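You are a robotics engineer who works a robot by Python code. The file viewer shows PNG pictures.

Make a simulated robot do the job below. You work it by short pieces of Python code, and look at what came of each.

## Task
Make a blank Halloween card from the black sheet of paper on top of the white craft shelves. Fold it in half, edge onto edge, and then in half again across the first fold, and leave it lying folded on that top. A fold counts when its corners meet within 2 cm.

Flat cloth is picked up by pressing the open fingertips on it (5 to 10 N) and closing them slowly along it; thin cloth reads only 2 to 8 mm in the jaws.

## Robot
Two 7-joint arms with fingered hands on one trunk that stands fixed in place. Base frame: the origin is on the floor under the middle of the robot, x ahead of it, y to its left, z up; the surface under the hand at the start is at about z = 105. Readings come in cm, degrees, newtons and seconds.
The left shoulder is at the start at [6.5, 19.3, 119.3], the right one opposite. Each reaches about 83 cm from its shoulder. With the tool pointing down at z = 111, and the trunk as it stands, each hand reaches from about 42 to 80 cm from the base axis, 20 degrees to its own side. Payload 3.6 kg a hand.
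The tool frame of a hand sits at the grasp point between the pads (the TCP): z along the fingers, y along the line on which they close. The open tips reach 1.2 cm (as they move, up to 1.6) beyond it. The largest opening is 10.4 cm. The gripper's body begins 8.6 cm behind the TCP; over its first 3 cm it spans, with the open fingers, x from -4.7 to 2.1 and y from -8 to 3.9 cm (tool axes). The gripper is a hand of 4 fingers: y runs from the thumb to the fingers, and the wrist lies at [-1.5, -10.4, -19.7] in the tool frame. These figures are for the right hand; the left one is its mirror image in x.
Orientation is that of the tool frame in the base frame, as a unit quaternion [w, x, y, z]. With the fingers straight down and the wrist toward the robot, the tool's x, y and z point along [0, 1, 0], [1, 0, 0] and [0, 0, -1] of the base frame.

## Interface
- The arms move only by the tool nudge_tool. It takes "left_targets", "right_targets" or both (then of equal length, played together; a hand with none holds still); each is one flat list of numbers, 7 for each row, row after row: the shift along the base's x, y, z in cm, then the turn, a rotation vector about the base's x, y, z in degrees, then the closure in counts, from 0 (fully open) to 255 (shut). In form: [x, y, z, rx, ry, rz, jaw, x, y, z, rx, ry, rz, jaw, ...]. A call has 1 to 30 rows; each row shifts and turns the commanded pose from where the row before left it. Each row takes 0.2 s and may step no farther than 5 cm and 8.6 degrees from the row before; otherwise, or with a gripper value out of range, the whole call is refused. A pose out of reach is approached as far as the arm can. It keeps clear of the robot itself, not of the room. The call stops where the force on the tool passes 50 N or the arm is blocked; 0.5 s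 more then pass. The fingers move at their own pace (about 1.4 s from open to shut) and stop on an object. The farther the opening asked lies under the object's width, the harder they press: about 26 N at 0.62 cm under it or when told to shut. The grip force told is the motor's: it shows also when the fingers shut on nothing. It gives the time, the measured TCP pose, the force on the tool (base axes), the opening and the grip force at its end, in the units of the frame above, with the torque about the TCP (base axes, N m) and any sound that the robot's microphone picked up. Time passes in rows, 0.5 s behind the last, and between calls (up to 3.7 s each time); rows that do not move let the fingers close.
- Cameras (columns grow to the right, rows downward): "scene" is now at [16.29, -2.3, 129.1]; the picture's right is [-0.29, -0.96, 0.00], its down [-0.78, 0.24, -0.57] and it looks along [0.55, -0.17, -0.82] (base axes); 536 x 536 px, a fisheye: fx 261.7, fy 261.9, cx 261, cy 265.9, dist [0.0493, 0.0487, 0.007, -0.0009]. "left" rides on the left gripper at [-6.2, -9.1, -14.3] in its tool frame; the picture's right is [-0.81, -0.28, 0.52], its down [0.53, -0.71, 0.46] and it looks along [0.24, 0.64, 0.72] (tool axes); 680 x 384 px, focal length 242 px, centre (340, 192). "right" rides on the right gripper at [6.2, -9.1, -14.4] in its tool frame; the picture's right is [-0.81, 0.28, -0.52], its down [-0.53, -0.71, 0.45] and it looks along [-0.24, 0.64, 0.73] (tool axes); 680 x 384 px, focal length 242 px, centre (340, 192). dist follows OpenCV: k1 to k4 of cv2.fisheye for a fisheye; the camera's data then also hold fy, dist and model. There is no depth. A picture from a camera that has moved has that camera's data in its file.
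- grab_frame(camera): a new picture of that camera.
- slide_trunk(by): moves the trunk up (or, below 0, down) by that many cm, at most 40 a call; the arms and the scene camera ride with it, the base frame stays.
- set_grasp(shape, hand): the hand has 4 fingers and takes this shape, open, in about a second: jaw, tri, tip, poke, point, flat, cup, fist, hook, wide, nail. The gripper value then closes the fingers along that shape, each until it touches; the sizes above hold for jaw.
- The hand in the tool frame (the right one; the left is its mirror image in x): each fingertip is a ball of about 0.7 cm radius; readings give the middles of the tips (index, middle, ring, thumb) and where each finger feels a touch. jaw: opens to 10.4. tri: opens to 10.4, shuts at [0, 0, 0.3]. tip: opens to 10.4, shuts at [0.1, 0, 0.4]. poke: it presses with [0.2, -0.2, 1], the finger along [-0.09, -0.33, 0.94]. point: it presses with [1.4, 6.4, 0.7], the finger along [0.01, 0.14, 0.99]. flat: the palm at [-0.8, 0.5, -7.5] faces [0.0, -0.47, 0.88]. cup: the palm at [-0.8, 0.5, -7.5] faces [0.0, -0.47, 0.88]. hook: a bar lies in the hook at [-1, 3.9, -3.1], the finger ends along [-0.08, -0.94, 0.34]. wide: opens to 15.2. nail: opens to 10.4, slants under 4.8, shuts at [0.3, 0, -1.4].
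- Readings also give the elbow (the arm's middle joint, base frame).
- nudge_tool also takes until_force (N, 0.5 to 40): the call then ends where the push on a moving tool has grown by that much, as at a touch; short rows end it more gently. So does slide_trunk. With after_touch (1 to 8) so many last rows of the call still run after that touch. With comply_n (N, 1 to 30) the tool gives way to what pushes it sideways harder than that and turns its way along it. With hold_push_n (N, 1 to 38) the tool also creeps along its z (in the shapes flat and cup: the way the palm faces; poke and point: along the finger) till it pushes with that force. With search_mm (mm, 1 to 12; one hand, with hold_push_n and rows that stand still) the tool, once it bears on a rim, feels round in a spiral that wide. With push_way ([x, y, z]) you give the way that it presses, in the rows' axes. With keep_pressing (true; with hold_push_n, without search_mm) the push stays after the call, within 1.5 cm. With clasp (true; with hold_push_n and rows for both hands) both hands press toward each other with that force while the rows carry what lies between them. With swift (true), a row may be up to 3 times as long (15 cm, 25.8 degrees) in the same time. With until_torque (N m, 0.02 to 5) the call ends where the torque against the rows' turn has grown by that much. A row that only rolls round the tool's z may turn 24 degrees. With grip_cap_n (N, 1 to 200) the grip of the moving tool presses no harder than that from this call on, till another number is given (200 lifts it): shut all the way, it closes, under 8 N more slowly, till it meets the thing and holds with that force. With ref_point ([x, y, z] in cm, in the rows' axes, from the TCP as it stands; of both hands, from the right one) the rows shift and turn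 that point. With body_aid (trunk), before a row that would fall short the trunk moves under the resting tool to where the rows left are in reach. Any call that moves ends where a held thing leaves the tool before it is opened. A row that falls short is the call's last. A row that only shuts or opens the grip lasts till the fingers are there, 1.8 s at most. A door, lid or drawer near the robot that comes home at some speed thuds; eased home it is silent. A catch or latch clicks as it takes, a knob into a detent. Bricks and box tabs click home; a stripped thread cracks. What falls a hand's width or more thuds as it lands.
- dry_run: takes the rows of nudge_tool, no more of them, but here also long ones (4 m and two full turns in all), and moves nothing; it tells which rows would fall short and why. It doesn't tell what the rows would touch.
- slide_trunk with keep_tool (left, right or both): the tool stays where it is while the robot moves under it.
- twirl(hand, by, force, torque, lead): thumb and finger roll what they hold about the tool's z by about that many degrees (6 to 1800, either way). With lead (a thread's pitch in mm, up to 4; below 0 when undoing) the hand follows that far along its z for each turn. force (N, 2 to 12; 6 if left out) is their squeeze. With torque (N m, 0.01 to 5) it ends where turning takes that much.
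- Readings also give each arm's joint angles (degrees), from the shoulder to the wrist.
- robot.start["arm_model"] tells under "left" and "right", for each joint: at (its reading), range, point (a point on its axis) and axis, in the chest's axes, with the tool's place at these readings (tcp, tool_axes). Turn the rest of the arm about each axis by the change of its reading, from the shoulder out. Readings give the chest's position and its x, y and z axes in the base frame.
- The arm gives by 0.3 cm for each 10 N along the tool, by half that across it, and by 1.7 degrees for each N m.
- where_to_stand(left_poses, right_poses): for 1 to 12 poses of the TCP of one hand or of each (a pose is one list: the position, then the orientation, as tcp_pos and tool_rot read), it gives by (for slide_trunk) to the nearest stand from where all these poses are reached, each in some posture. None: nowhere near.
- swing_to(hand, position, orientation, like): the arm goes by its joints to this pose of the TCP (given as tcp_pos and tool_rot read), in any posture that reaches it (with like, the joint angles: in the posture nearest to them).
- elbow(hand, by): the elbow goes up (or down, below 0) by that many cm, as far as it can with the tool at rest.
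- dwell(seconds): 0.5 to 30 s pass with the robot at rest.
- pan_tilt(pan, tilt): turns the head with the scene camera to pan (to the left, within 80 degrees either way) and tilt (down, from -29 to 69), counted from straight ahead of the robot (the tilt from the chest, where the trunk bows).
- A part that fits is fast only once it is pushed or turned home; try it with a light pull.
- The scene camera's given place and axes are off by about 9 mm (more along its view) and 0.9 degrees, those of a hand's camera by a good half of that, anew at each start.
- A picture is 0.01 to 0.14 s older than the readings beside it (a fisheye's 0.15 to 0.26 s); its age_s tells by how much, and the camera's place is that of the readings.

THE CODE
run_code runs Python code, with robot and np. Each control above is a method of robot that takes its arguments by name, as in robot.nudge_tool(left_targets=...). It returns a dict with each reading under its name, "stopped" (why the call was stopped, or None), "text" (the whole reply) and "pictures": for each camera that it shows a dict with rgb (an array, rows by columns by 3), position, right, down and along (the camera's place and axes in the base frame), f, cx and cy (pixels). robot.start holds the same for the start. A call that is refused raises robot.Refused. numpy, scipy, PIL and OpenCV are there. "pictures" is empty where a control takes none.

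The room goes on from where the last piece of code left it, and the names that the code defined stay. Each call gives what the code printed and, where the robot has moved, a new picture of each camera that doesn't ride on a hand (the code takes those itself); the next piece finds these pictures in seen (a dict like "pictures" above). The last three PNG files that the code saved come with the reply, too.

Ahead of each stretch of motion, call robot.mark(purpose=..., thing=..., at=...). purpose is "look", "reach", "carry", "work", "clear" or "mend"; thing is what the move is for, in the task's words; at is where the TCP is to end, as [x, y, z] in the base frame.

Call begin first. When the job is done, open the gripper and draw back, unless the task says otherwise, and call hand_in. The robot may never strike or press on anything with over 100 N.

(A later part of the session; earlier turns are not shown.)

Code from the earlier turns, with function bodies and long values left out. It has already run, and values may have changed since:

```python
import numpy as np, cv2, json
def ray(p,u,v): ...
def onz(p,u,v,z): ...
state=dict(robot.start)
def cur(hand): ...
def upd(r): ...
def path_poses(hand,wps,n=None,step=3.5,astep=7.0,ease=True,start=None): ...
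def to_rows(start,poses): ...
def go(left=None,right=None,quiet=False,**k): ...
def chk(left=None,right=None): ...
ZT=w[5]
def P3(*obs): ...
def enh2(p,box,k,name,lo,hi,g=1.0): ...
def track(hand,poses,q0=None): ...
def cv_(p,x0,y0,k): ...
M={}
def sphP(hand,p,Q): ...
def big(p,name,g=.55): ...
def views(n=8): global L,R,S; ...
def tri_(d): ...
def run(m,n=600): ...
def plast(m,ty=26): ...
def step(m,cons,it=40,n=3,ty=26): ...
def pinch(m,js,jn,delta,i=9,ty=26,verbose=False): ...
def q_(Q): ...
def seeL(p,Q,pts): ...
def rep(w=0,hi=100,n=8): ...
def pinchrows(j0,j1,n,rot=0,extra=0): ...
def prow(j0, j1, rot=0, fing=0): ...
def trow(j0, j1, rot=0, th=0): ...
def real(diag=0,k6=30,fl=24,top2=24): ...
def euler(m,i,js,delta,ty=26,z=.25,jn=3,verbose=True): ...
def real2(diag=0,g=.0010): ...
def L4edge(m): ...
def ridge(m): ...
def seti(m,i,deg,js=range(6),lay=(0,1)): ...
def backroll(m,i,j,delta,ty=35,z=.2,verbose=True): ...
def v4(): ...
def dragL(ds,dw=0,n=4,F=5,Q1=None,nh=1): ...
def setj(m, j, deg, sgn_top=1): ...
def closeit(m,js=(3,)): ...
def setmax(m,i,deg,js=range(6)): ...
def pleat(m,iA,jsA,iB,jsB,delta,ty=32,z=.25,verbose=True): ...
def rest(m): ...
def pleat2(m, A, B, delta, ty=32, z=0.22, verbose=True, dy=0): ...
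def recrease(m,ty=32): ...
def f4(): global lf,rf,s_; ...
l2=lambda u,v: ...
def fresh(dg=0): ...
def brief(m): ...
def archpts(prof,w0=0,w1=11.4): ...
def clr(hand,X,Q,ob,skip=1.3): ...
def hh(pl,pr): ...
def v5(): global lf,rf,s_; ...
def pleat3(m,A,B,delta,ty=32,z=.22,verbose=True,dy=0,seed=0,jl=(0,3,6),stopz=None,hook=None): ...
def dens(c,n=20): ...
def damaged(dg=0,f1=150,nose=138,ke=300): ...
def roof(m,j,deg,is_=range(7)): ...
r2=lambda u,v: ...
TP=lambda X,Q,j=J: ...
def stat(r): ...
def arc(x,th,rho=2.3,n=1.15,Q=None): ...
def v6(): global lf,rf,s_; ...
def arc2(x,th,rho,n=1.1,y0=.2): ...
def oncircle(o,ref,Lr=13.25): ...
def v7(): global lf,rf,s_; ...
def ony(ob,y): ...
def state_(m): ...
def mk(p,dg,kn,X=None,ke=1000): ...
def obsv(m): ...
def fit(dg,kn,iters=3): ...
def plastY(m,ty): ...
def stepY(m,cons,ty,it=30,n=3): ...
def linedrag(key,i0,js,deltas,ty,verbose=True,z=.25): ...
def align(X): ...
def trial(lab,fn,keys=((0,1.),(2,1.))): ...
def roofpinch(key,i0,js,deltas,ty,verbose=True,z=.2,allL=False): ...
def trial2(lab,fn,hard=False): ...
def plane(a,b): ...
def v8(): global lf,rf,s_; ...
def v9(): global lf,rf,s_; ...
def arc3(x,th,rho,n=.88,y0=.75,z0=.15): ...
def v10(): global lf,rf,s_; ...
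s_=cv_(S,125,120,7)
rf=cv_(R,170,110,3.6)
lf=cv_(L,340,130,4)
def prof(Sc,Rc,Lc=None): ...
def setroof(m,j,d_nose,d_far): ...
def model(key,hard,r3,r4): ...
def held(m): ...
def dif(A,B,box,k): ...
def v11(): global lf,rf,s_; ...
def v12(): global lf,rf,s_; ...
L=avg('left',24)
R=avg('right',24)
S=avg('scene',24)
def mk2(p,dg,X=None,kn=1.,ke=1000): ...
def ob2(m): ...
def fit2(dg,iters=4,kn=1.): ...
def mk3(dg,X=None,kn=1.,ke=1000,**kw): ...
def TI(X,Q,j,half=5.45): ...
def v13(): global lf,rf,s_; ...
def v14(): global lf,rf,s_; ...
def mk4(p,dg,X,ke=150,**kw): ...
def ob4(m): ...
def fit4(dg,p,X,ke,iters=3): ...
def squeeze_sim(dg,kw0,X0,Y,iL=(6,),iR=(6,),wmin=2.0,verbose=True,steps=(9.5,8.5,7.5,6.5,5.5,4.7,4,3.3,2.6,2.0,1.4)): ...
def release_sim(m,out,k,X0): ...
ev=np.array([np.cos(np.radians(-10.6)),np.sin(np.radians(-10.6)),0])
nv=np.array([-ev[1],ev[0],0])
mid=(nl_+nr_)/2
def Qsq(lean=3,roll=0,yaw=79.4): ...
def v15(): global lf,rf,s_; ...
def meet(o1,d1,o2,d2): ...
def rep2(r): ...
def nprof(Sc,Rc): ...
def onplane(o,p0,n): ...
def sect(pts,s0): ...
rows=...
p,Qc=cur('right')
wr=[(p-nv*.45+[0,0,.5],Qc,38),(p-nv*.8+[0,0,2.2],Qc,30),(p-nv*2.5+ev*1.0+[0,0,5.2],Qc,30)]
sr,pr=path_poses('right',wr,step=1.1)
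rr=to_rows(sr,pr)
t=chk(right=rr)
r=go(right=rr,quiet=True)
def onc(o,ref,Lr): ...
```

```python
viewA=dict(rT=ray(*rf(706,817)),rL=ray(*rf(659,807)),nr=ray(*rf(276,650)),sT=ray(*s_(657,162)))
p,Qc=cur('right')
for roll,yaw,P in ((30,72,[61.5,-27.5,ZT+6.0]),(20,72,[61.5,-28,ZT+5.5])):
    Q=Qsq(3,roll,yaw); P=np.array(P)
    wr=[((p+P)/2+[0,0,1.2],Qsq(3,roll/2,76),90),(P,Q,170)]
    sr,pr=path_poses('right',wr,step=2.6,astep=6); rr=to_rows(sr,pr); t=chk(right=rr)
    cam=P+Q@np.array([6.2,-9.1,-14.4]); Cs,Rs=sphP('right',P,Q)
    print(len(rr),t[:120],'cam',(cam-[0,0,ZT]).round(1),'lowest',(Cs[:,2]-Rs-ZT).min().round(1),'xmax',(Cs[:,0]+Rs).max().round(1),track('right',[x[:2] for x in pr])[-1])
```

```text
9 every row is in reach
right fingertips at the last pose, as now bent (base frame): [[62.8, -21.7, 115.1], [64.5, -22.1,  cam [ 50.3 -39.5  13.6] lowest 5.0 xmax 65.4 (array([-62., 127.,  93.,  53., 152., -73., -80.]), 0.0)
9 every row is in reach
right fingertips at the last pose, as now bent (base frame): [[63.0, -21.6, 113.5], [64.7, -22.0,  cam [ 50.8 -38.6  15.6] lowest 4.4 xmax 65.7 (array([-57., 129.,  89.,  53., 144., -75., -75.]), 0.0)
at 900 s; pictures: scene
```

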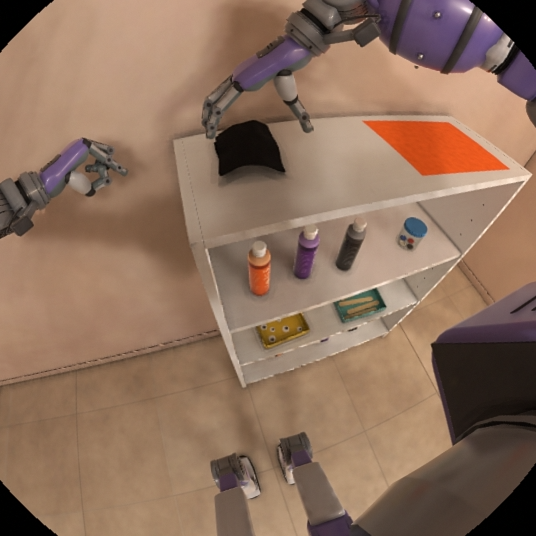

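```python
def projR(P,Q,X):
    c=P+Q@np.array([6.2,-9.1,-14.4]); a=Q@np.array([-.24,.64,.73]); rg=Q@np.array([-.81,.28,-.52]); dn=Q@np.array([-.53,-.71,.45]); v=X-c
    return np.array([340+242*(v@rg)/(v@a),192+242*(v@dn)/(v@a)]).round()
for roll,yaw,P in ((30,72,[61.5,-27.5,ZT+6.0]),(30,62,[63,-28.5,ZT+5.0]),(30,55,[63.5,-29,ZT+4.5]),(25,48,[63.5,-29,ZT+4.5])):
    Q=Qsq(3,roll,yaw); P=np.array(P); Cs,Rs=sphP('right',P,Q)
    print(yaw,[projR(P,Q,X).tolist() for X in (M['rT'],M['rT']-[0,0,2],M['nr'])],'tips',[projR(P,Q,P+Q@np.array(f)).tolist() for f in ([.6,3,.4],[0,-3.3,.3])],'cam',(P+Q@np.array([6.2,-9.1,-14.4])-[0,0,ZT]).round(1),'xmax',(Cs[:,0]+Rs).max().round(1),'low',(Cs[:,2]-Rs-ZT).min().round(1))
```

```text
72 [[306.0, 205.0], [296.0, 218.0], [163.0, 150.0]] tips [[343.0, 205.0], [325.0, 280.0]] cam [ 50.3 -39.5  13.6] xmax 65.4 low 5.0
62 [[285.0, 182.0], [275.0, 196.0], [111.0, 126.0]] tips [[343.0, 205.0], [325.0, 280.0]] cam [ 49.9 -38.4  12.6] xmax 66.7 low 4.0
55 [[272.0, 171.0], [262.0, 185.0], [70.0, 115.0]] tips [[343.0, 205.0], [325.0, 280.0]] cam [ 49.3 -37.2  12.1] xmax 67.0 low 3.5
48 [[266.0, 162.0], [256.0, 177.0], [34.0, 119.0]] tips [[343.0, 205.0], [325.0, 280.0]] cam [ 48.8 -34.9  13.4] xmax 67.1 low 3.5
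at 900 s; pictures: none, as the robot has not moved
```

```python
p,Qc=cur('right'); P=np.array([62,-28,ZT+5.6]); Q=Qsq(3,30,66)
wr=[((p+P)/2+[0,0,1.3],Qsq(3,15,73),90),(P,Q,160)]
sr,pr=path_poses('right',wr,step=2.6,astep=6); rr=to_rows(sr,pr); t=chk(right=rr); print(len(rr),t[:25])
if t.startswith('every row'):
    robot.mark(purpose='look',thing='black paper: the ends of the first fold',at=[float(x) for x in P])
    r=go(right=rr,quiet=True); stat(r)
views(12); enh2(R,(100,70,340,240),5.5,'r.png',3,110,.6); enh2(R,(100,70,340,240),5.5,'r2.png',6,42,.9); rf=cv_(R,100,70,5.5)
```

```text
10 every row is in reach
rig
902.1 None L [ 60.94  10.06 104.73] [0.2, -0.6, 0.1] R [[63.09, -24.7, 112.05], [60.91, -30.9, 108.26]] [0.4, -0.3, -0.5]
at 902 s; pictures: scene, l.png, r.png, r2.png
```

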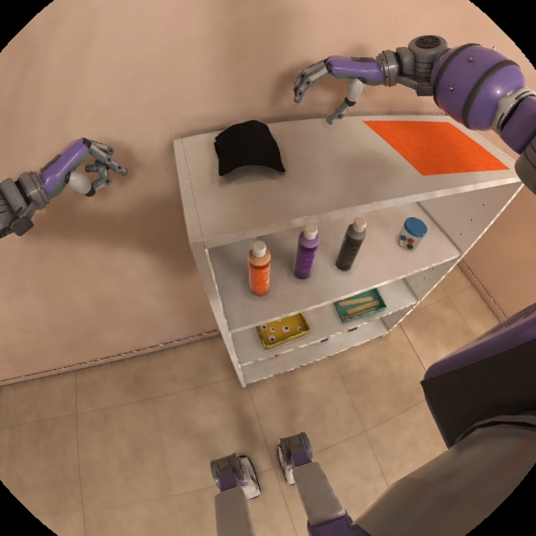

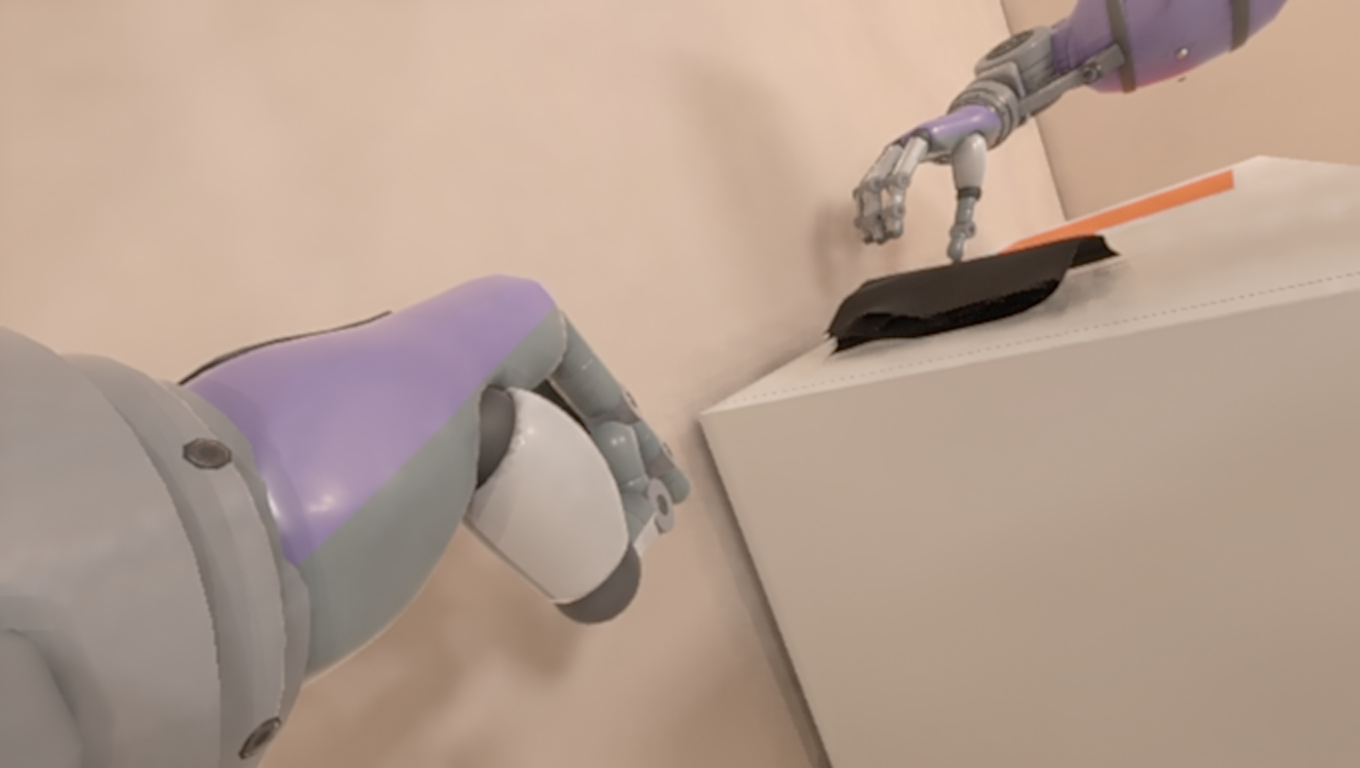

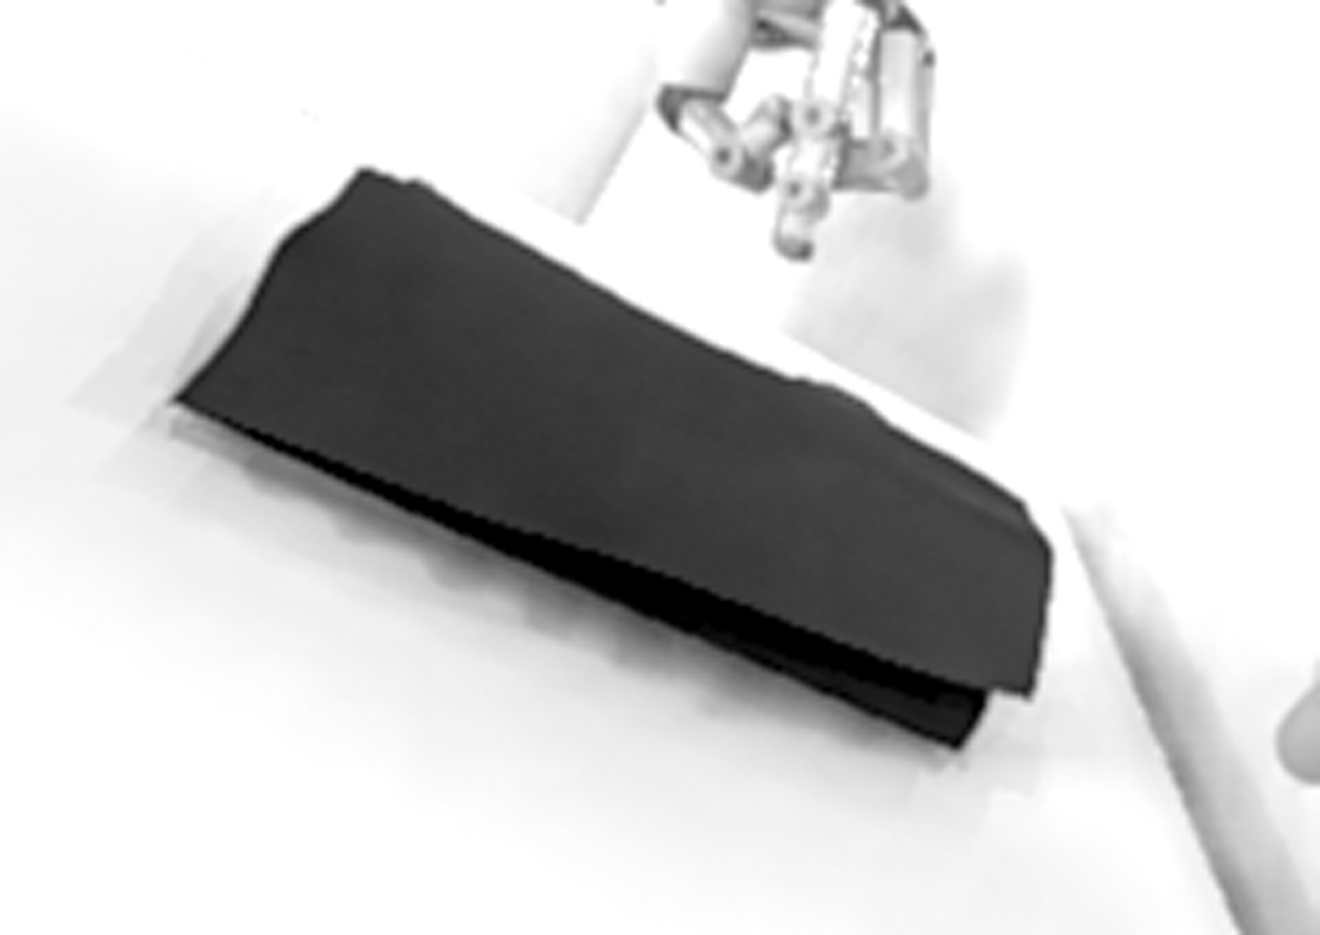

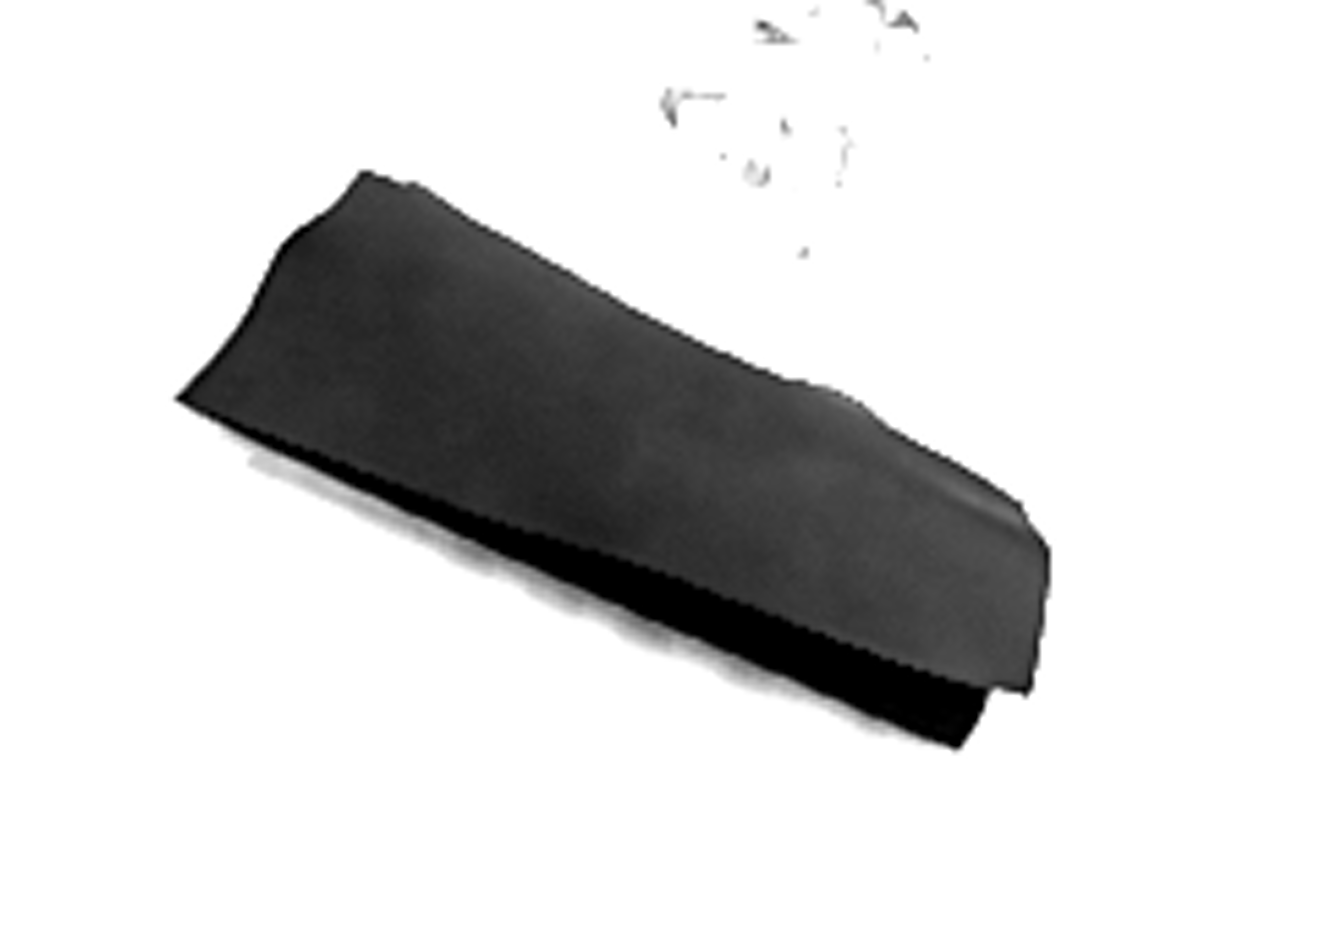

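```python
res={}
for k,q in (('rT',(1031,697)),('rL',(959,752)),('nr',(173,399))):
    X,e=meet(*viewA[k],*ray(*rf(*q))); res[k]=X; print(k,(X-[0,0,ZT]).round(2),e.round(2),'s %.2f n %.2f'%((X-mid)@ev,(X-mid)@nv))
print('gap',np.linalg.norm(res['rT']-res['rL']).round(2),(res['rT']-res['rL']).round(2),'lens',np.linalg.norm(res['rT']-res['nr']).round(2),np.linalg.norm(res['rL']-res['nr']).round(2))
print(meet(*viewA['sT'],*ray(*rf(1031,697))))
u=res['rT']-res['nr']; u[2]=0; u/=np.linalg.norm(u); w_=np.array([-u[1],u[0],0])
for nm,pts in (('top',[(173,399),(260,431),(380,478),(510,521),(640,564),(770,614),(890,660),(960,682),(1031,697)]),('low',[(173,399),(260,446),(380,499),(510,555),(640,611),(770,668),(890,722),(959,752)])):
    print(nm,[(((X-res['nr'])@u).round(1),(X[2]-ZT).round(2)) for X in [onplane(rf(*q),res['nr'],w_) for q in pts]])
```

```text
rT [ 62.4  -18.64   2.45] 0.15 s 13.89 n -5.51
rL [ 62.07 -18.4    0.62] 0.29 s 13.52 n -5.34
nr [ 49.01 -16.95   0.72] 0.06 s 0.42 n -6.32
gap 1.88 [ 0.33 -0.24  1.84] lens 13.61 13.15
(array([ 62.61, -18.32, 107.18]), 0.3869916861846631)
top [(0.0, 0.73), (1.1, 0.83), (2.6, 0.94), (4.4, 1.19), (6.4, 1.47), (8.5, 1.64), (10.8, 1.82), (12.1, 2.03), (13.5, 2.4)]
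low [(0.0, 0.73), (1.2, 0.6), (2.8, 0.6), (4.7, 0.62), (6.7, 0.64), (9.1, 0.64), (11.5, 0.62), (13.0, 0.63)]
at 902 s; pictures: none, as the robot has not moved
```

```python
views(24); enh2(R,(262,180,298,216),28,'r.png',3,150,.8); enh2(L,(408,158,432,182),36,'l.png',2,170,.8); enh2(S,(208,128,228,152),36,'s.png',3,140,.8)
```

```text
at 902 s; pictures: r.png, l.png, s.png
```

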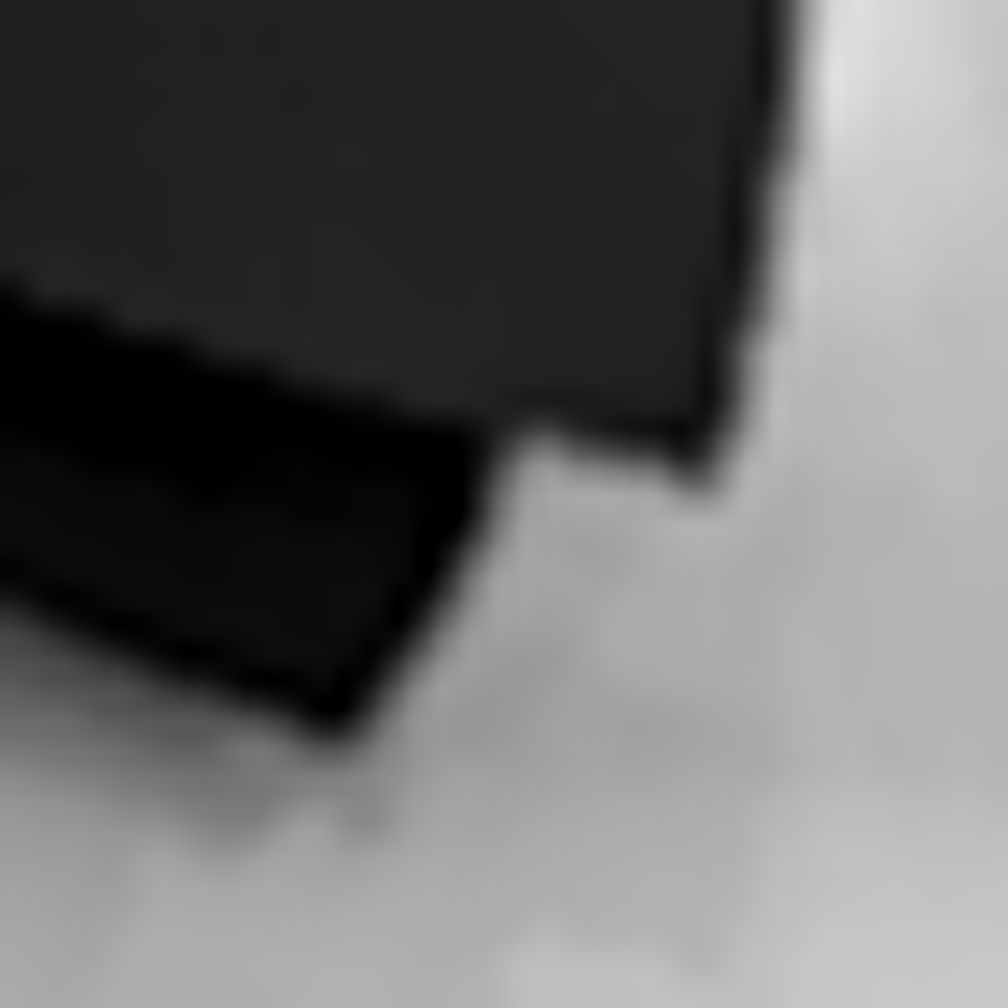

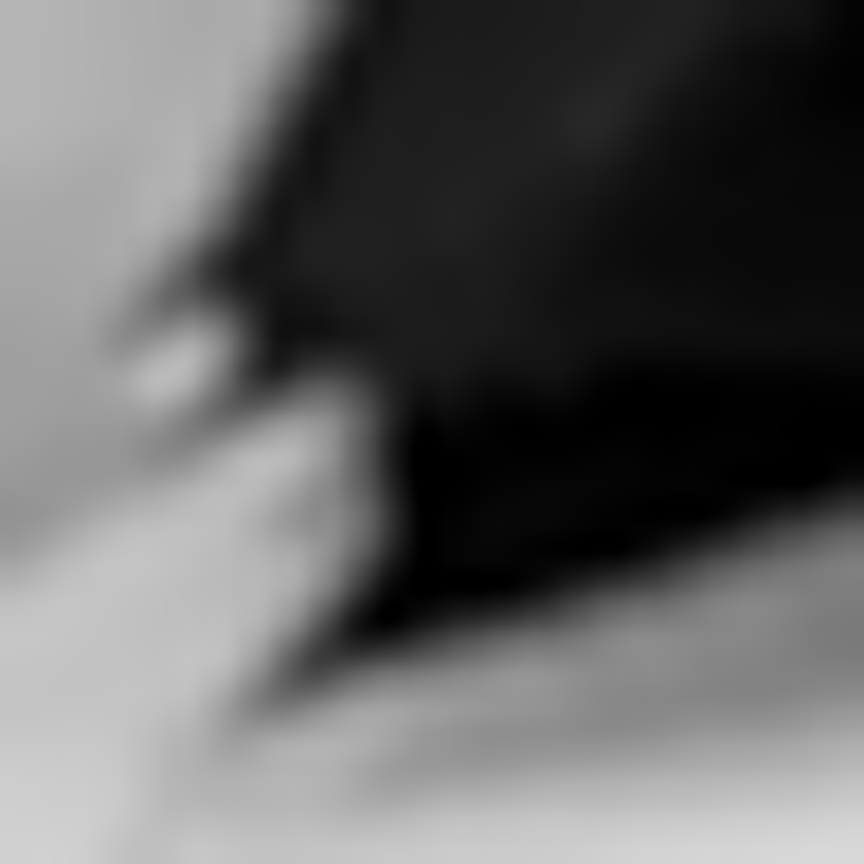

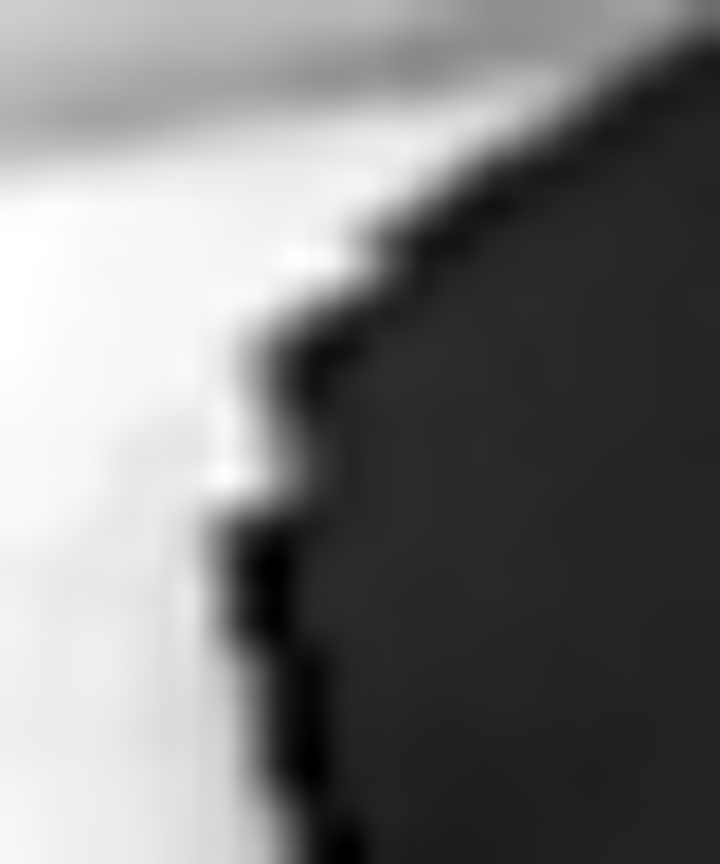

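```python
rz=cv_(R,262,180,28); lz=cv_(L,408,158,36); sz=cv_(S,208,128,36)
def delta(X0,pairs,sig):
    A=[];b=[]
    for (r1,r2),sg in zip(pairs,sig):
        o,d1=r1; _,d2=r2; dm=(d1+d2)/2; dm/=np.linalg.norm(dm); dist=(X0-o)@dm
        e1=np.cross(dm,[0,0,1]); e1/=np.linalg.norm(e1); e2=np.cross(dm,e1)
        for e in (e1,e2): A.append(e/sg); b.append(((d1-d2)@e)*dist/sg)
    A=np.array(A); b=np.array(b); x=np.linalg.lstsq(A,b,rcond=None)[0]; Cv=np.linalg.inv(A.T@A); u=x/np.linalg.norm(x)
    return x.round(2),np.linalg.norm(x).round(2),np.sqrt(u@Cv@u).round(2),(A@x-b).round(1)
X0=(res['rT']+res['rL'])/2
print('ridge',delta(X0,[(viewA['rT'],viewA['rL']),(ray(*rz(718,492)),ray(*rz(342,752)))],[.08,.05]))
X1=(M['c4']+M['c1'])/2
print('c4-c1',delta(X1,[(ray(*lz(110,340)),ray(*lz(235,725))),(ray(*sz(368,240)),ray(*sz(210,518)))],[.08,.14]))
print('c3-c1',delta(X1,[(ray(*lz(140,470)),ray(*lz(235,725))),(ray(*sz(245,350)),ray(*sz(210,518)))],[.08,.14]))
print('c4-c3',delta(X1,[(ray(*lz(110,340)),ray(*lz(140,470))),(ray(*sz(368,240)),ray(*sz(245,350)))],[.08,.14]))
print(viewA['rT'][0],R['position'],L['position'])
```

```text
ridge (array([ 0.45, -0.23,  1.78]), 1.85, 0.07, array([ 0.2, -1.4, -0.6,  0.7]))
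c4-c1 (array([ 0.57, -1.07,  1.33]), 1.8, 0.11, array([ 0.3,  0.5, -0.2, -1. ]))
c3-c1 (array([ 0.19, -0.31,  0.95]), 1.02, 0.08, array([ 0.2,  0.3, -0.1, -0.6]))
c4-c3 (array([ 0.38, -0.76,  0.39]), 0.94, 0.16, array([ 0.1,  0.2, -0.1, -0.4]))
[ 44.11 -21.49 125.74] [ 49.88 -39.11 118.42] [ 46.1   20.89 109.96]
at 902 s; pictures: none, as the robot has not moved
```

```python
enh2(S,(185,105,315,205),8,'s.png',6,120,.65); s_=cv_(S,185,105,8); rf=cv_(R,100,70,5.5); lf=cv_(L,380,70,6); enh2(L,(380,70,600,200),6,'l.png',2,80,.6); enh2(R,(100,70,340,240),5.5,'r.png',3,110,.6)
def nprof2(Sc,Rc):
    for q in Sc:
        best=min(((sum(P3(s_(*q),rf(*u))[1]),tuple(u)) for u in dens(Rc,25))); X,e=P3(s_(*q),rf(*best[1])); print(q,np.round(best[1]),'s %.2f n %.2f h %.2f'%((X-mid)@ev,(X-mid)@nv,X[2]-ZT),e)
print('far'); nprof2([(657,162),(605,140),(548,122),(470,143)],[(1031,697),(1043,620),(1053,552),(1022,502)])
print('nose'); nprof2([(801,533),(720,510),(650,486),(560,478),(470,482)],[(173,399),(238,330),(282,243),(330,207),(362,168)])
tri_({'j4far':(s_(548,122),rf(1053,552),lf(318,428)),'j2far':(s_(385,164),rf(1022,502),lf(258,473))})
print((M['j4far']-[0,0,ZT]).round(2),(M['j2far']-[0,0,ZT]).round(2))
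```

```text
far
(657, 162) [1035.  669.] s 13.74 n -5.05 h 2.75 [0.01, 0.01]
(605, 140) [1045.  606.] s 13.56 n -3.78 h 3.48 [0.0, 0.0]
(548, 122) [1043.  536.] s 13.08 n -2.39 h 4.24 [0.0, 0.0]
(470, 143) [1034.  522.] s 13.29 n -0.56 h 3.75 [0.0, 0.0]
nose
(801, 533) [176. 396.] s 0.40 n -6.09 h 0.66 [0.0, 0.0]
(720, 510) [242. 323.] s 0.37 n -4.42 h 1.34 [0.01, 0.01]
(650, 486) [284. 242.] s 0.08 n -2.97 h 2.22 [0.0, 0.0]
(560, 478) [334. 202.] s 0.09 n -1.24 h 2.53 [0.01, 0.01]
(470, 482) [362. 168.] s -0.09 n 0.48 h 2.69 [0.04, 0.04]
j4far [ 62.72 -15.43 108.76] [-1.4  10.04  3.99] [0.13, 0.13, 0.15]
j2far [ 63.01 -11.78 108.21] [-1.45  6.38  3.44] [0.12, 0.13, 0.14]
[ 62.72 -15.43   3.99] [ 63.01 -11.78   3.44]
at 902 s; pictures: s.png, l.png, r.png
```

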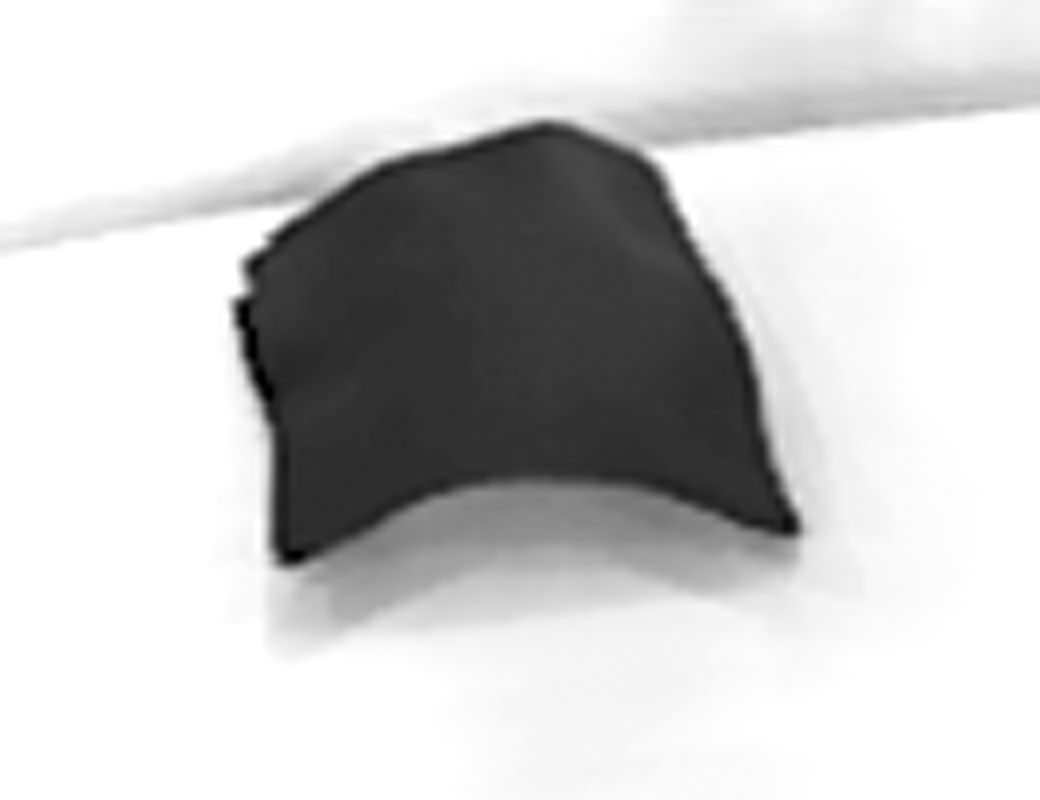

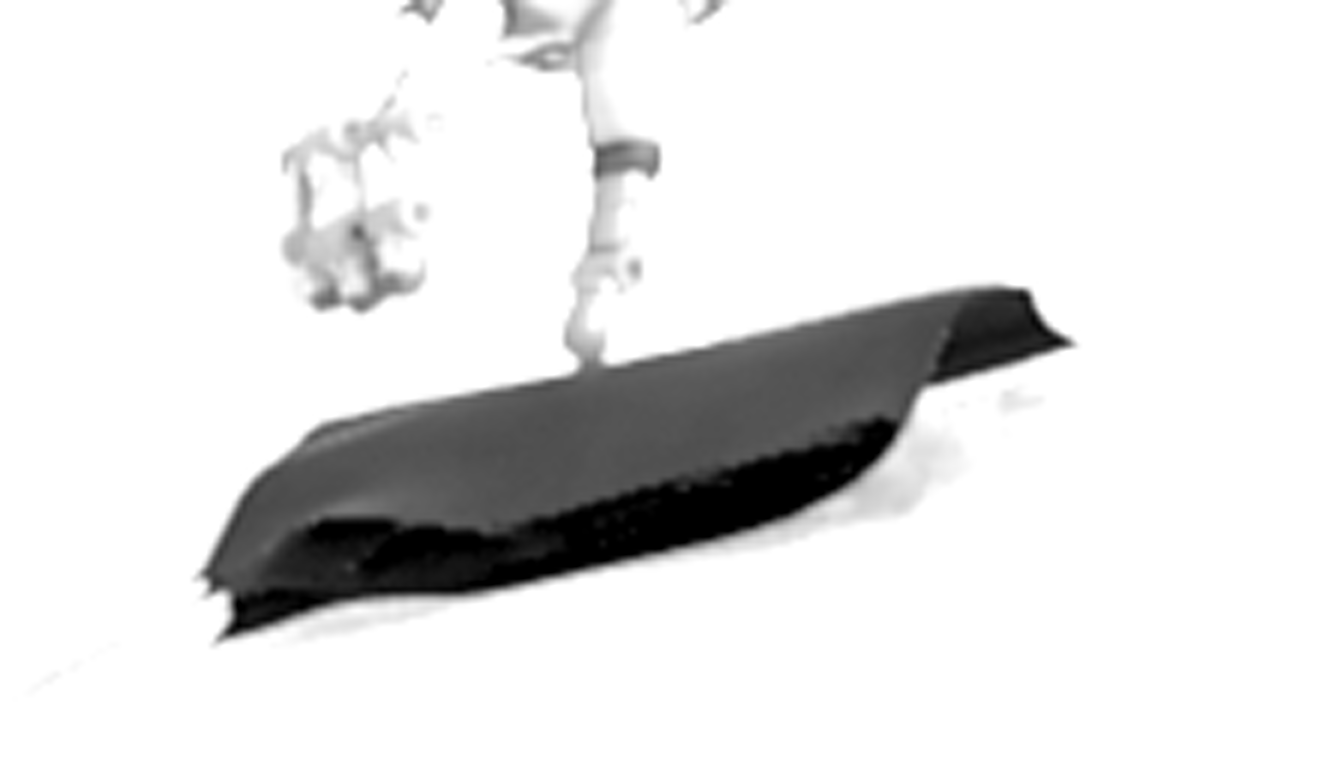

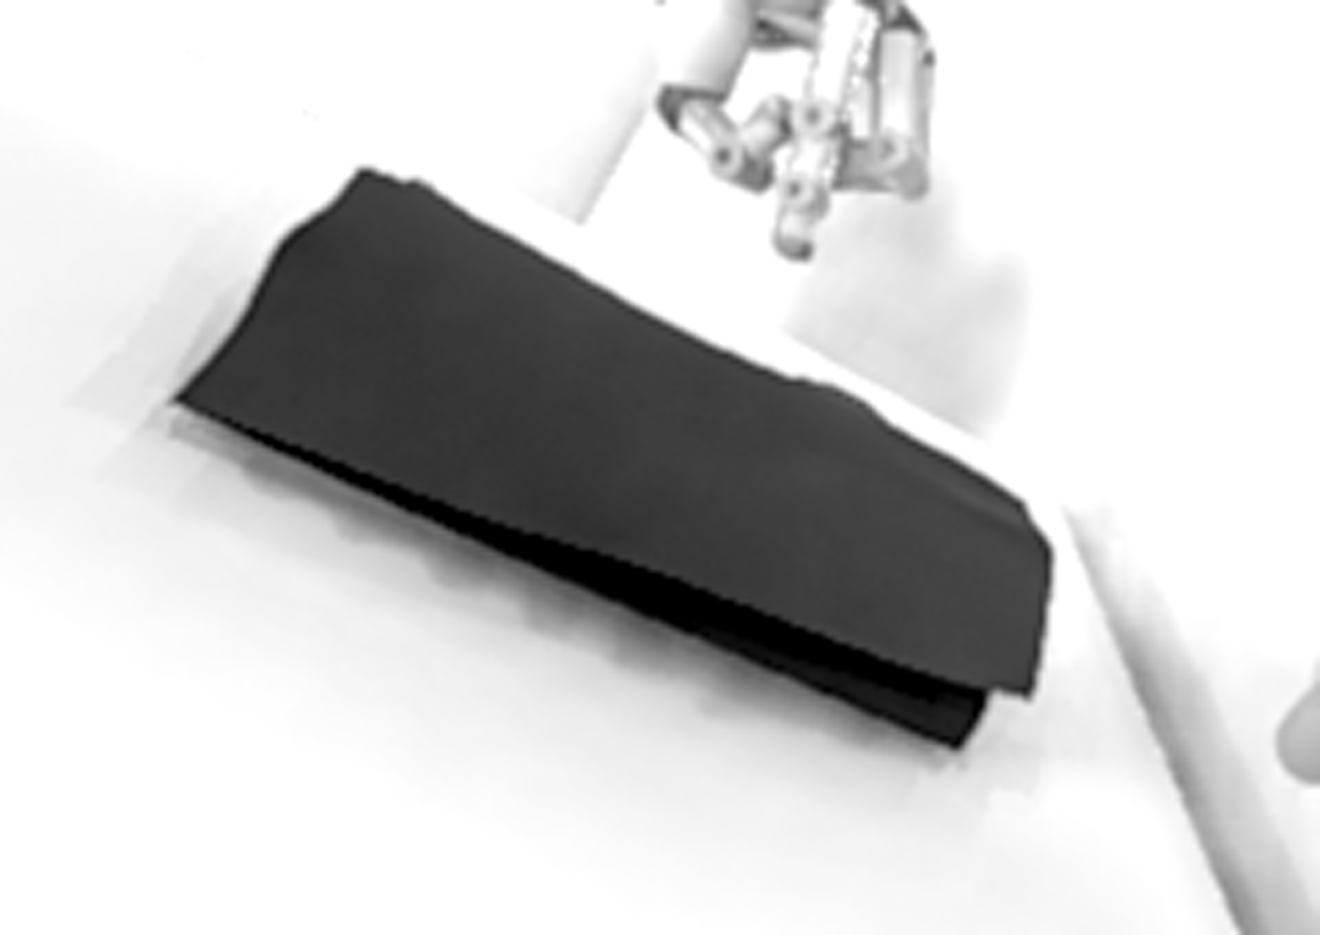

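```python
enh2(L,(340,130,620,230),4.8,'l.png',110,215,1.0); lq=cv_(L,340,130,4.8)
enh2(R,(60,20,400,300),3.6,'r.png',70,200,1.0); rq=cv_(R,60,20,3.6)
a=L['rgb'].astype(float).mean(2)
for u in (370,400,430,460,490,520,560,600):
    v0=int(round(206-(u-352)*.185)); col=a[v0-7:v0+8,u-1:u+2].mean(1); g=-np.diff(col); k=g.argmax(); w=g[max(k-1,0):k+2].clip(0); v=v0-7+.5+(np.arange(max(k-1,0),max(k-1,0)+len(w))*w).sum()/w.sum()
    X=ony((L,u,v),0); print(u,round(v,2),g[k].round(),(X-[0,0,ZT]).round(2))
```

```text
370 202.87 21.0 [65.18  0.    0.09]
400 197.17 17.0 [60.94  0.    0.08]
430 191.55 19.0 [57.54  0.    0.07]
460 185.77 16.0 [54.75  0.    0.07]
490 180.17 13.0 [52.43  0.    0.06]
520 174.56 12.0 [50.47  0.    0.05]
560 167.29 12.0 [48.27  0.    0.02]
600 159.3 12.0 [46.44  0.    0.05]
at 902 s; pictures: l.png, r.png
```

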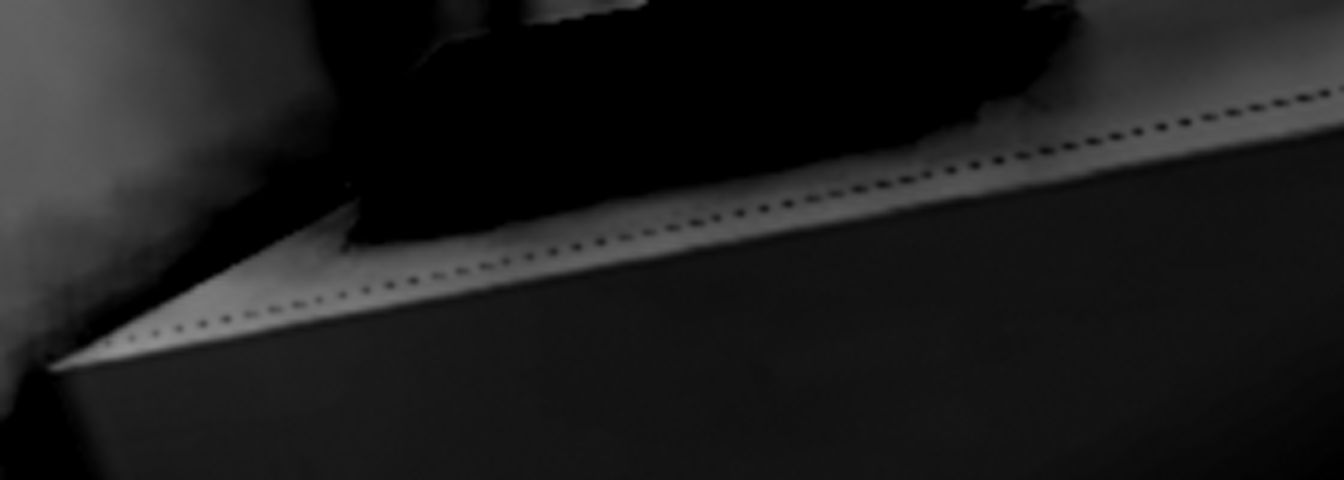

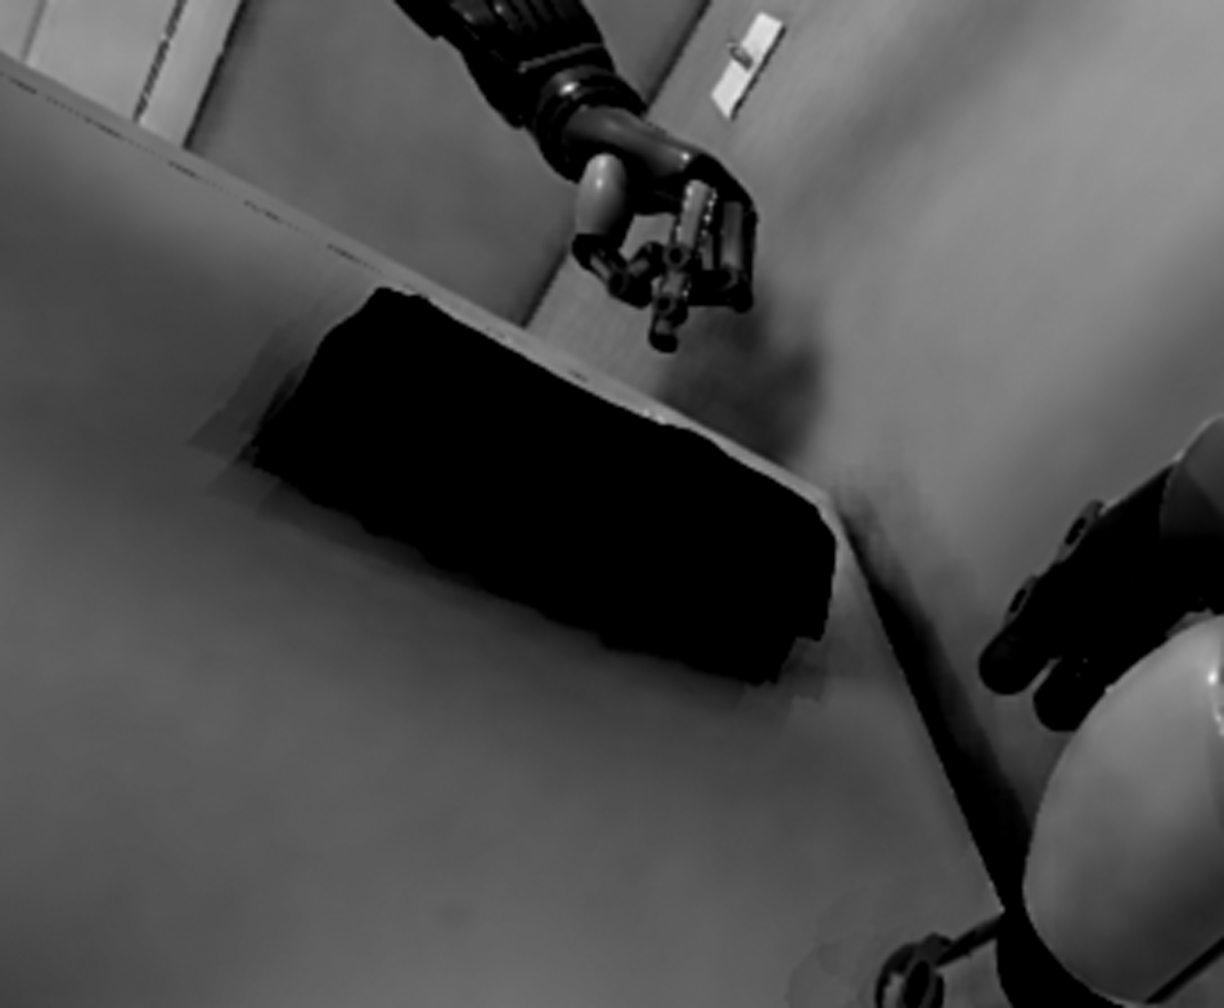

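```python
print('crown',[(ony(lf(*q),y)-[0,0,ZT]).round(2).tolist() for q,y in (((320,426),-15.4),((258,472),-11.8),((400,407),-15.0))])
print('right cam, side edge',[(ony(rq(*q),0)-[0,0,ZT]).round(2).tolist() for q in ((186,147),(527,326),(828,490))])
print('right cam, far edge',[onz(*rq(*q),ZT).round(2).tolist() for q in ((880,615),(945,770),(1000,900))])
print('L1 left edge',[(ony(lf(*q),y)-[0,0,ZT]).round(2).tolist() for q,y in (((480,593),-6.9),((640,553),-6.5),((213,643),-7.8))])
```

```text
crown [[62.8, -15.4, 3.97], [62.9, -11.8, 3.56], [60.64, -15.0, 3.77]]
right cam, side edge [[43.7, 0.0, 0.13], [54.25, 0.0, 0.25], [68.9, 0.0, 0.15]]
right cam, far edge [[68.98, -10.58, 104.77], [68.9, -19.71, 104.77], [68.88, -25.13, 104.77]]
L1 left edge [[57.05, -6.9, 0.34], [54.21, -6.5, 0.43], [63.13, -7.8, 0.51]]
at 902 s; pictures: none, as the robot has not moved
```

```python
pr_,Qr_=cur('right'); pl_,Ql_=cur('left')
PR=np.array([51.5,-29,119.0]); PL=np.array([50,18.5,113.5])
wr=[(pr_+[-2.5,-.5,4.0],Qsq(3,24,60),90),(PR,Qsq(3,12,45),0)]
wl=[(pl_+[-3.5,3,3.2],Ql_,0),(PL,Ql_,0)]
sr,ps_r=path_poses('right',wr,n=8); sl,ps_l=path_poses('left',wl,n=8)
rr=to_rows(sr,ps_r); rl=to_rows(sl,ps_l); t=chk(left=rl,right=rr); print(t[:200])
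if t.startswith('every row'):
    robot.mark(purpose='clear',thing='folded black card',at=[float(x) for x in PR])
    r=go(left=rl,right=rr,quiet=True,grip_cap_n=200); stat(r)
    r=upd(robot.set_grasp(shape='jaw',hand='left')); print(r['stopped'],state['left_finger_gap'],state['right_finger_gap'])
views(16); enh2(S,(185,105,315,205),8,'s.png',6,120,.65); s_=cv_(S,185,105,8); big(R,'r.png'); big(L,'l.png')
```

```text
left hand would fall short: row 8 (row 8: joint 3, 5 at its end (1 is at the shoulder); short by 0.6 cm and 0.0 degrees; another posture of the arm reaches the last pose; with body_aid the robot looks
at 902 s; pictures: scene, s.png, r.png, l.png
```

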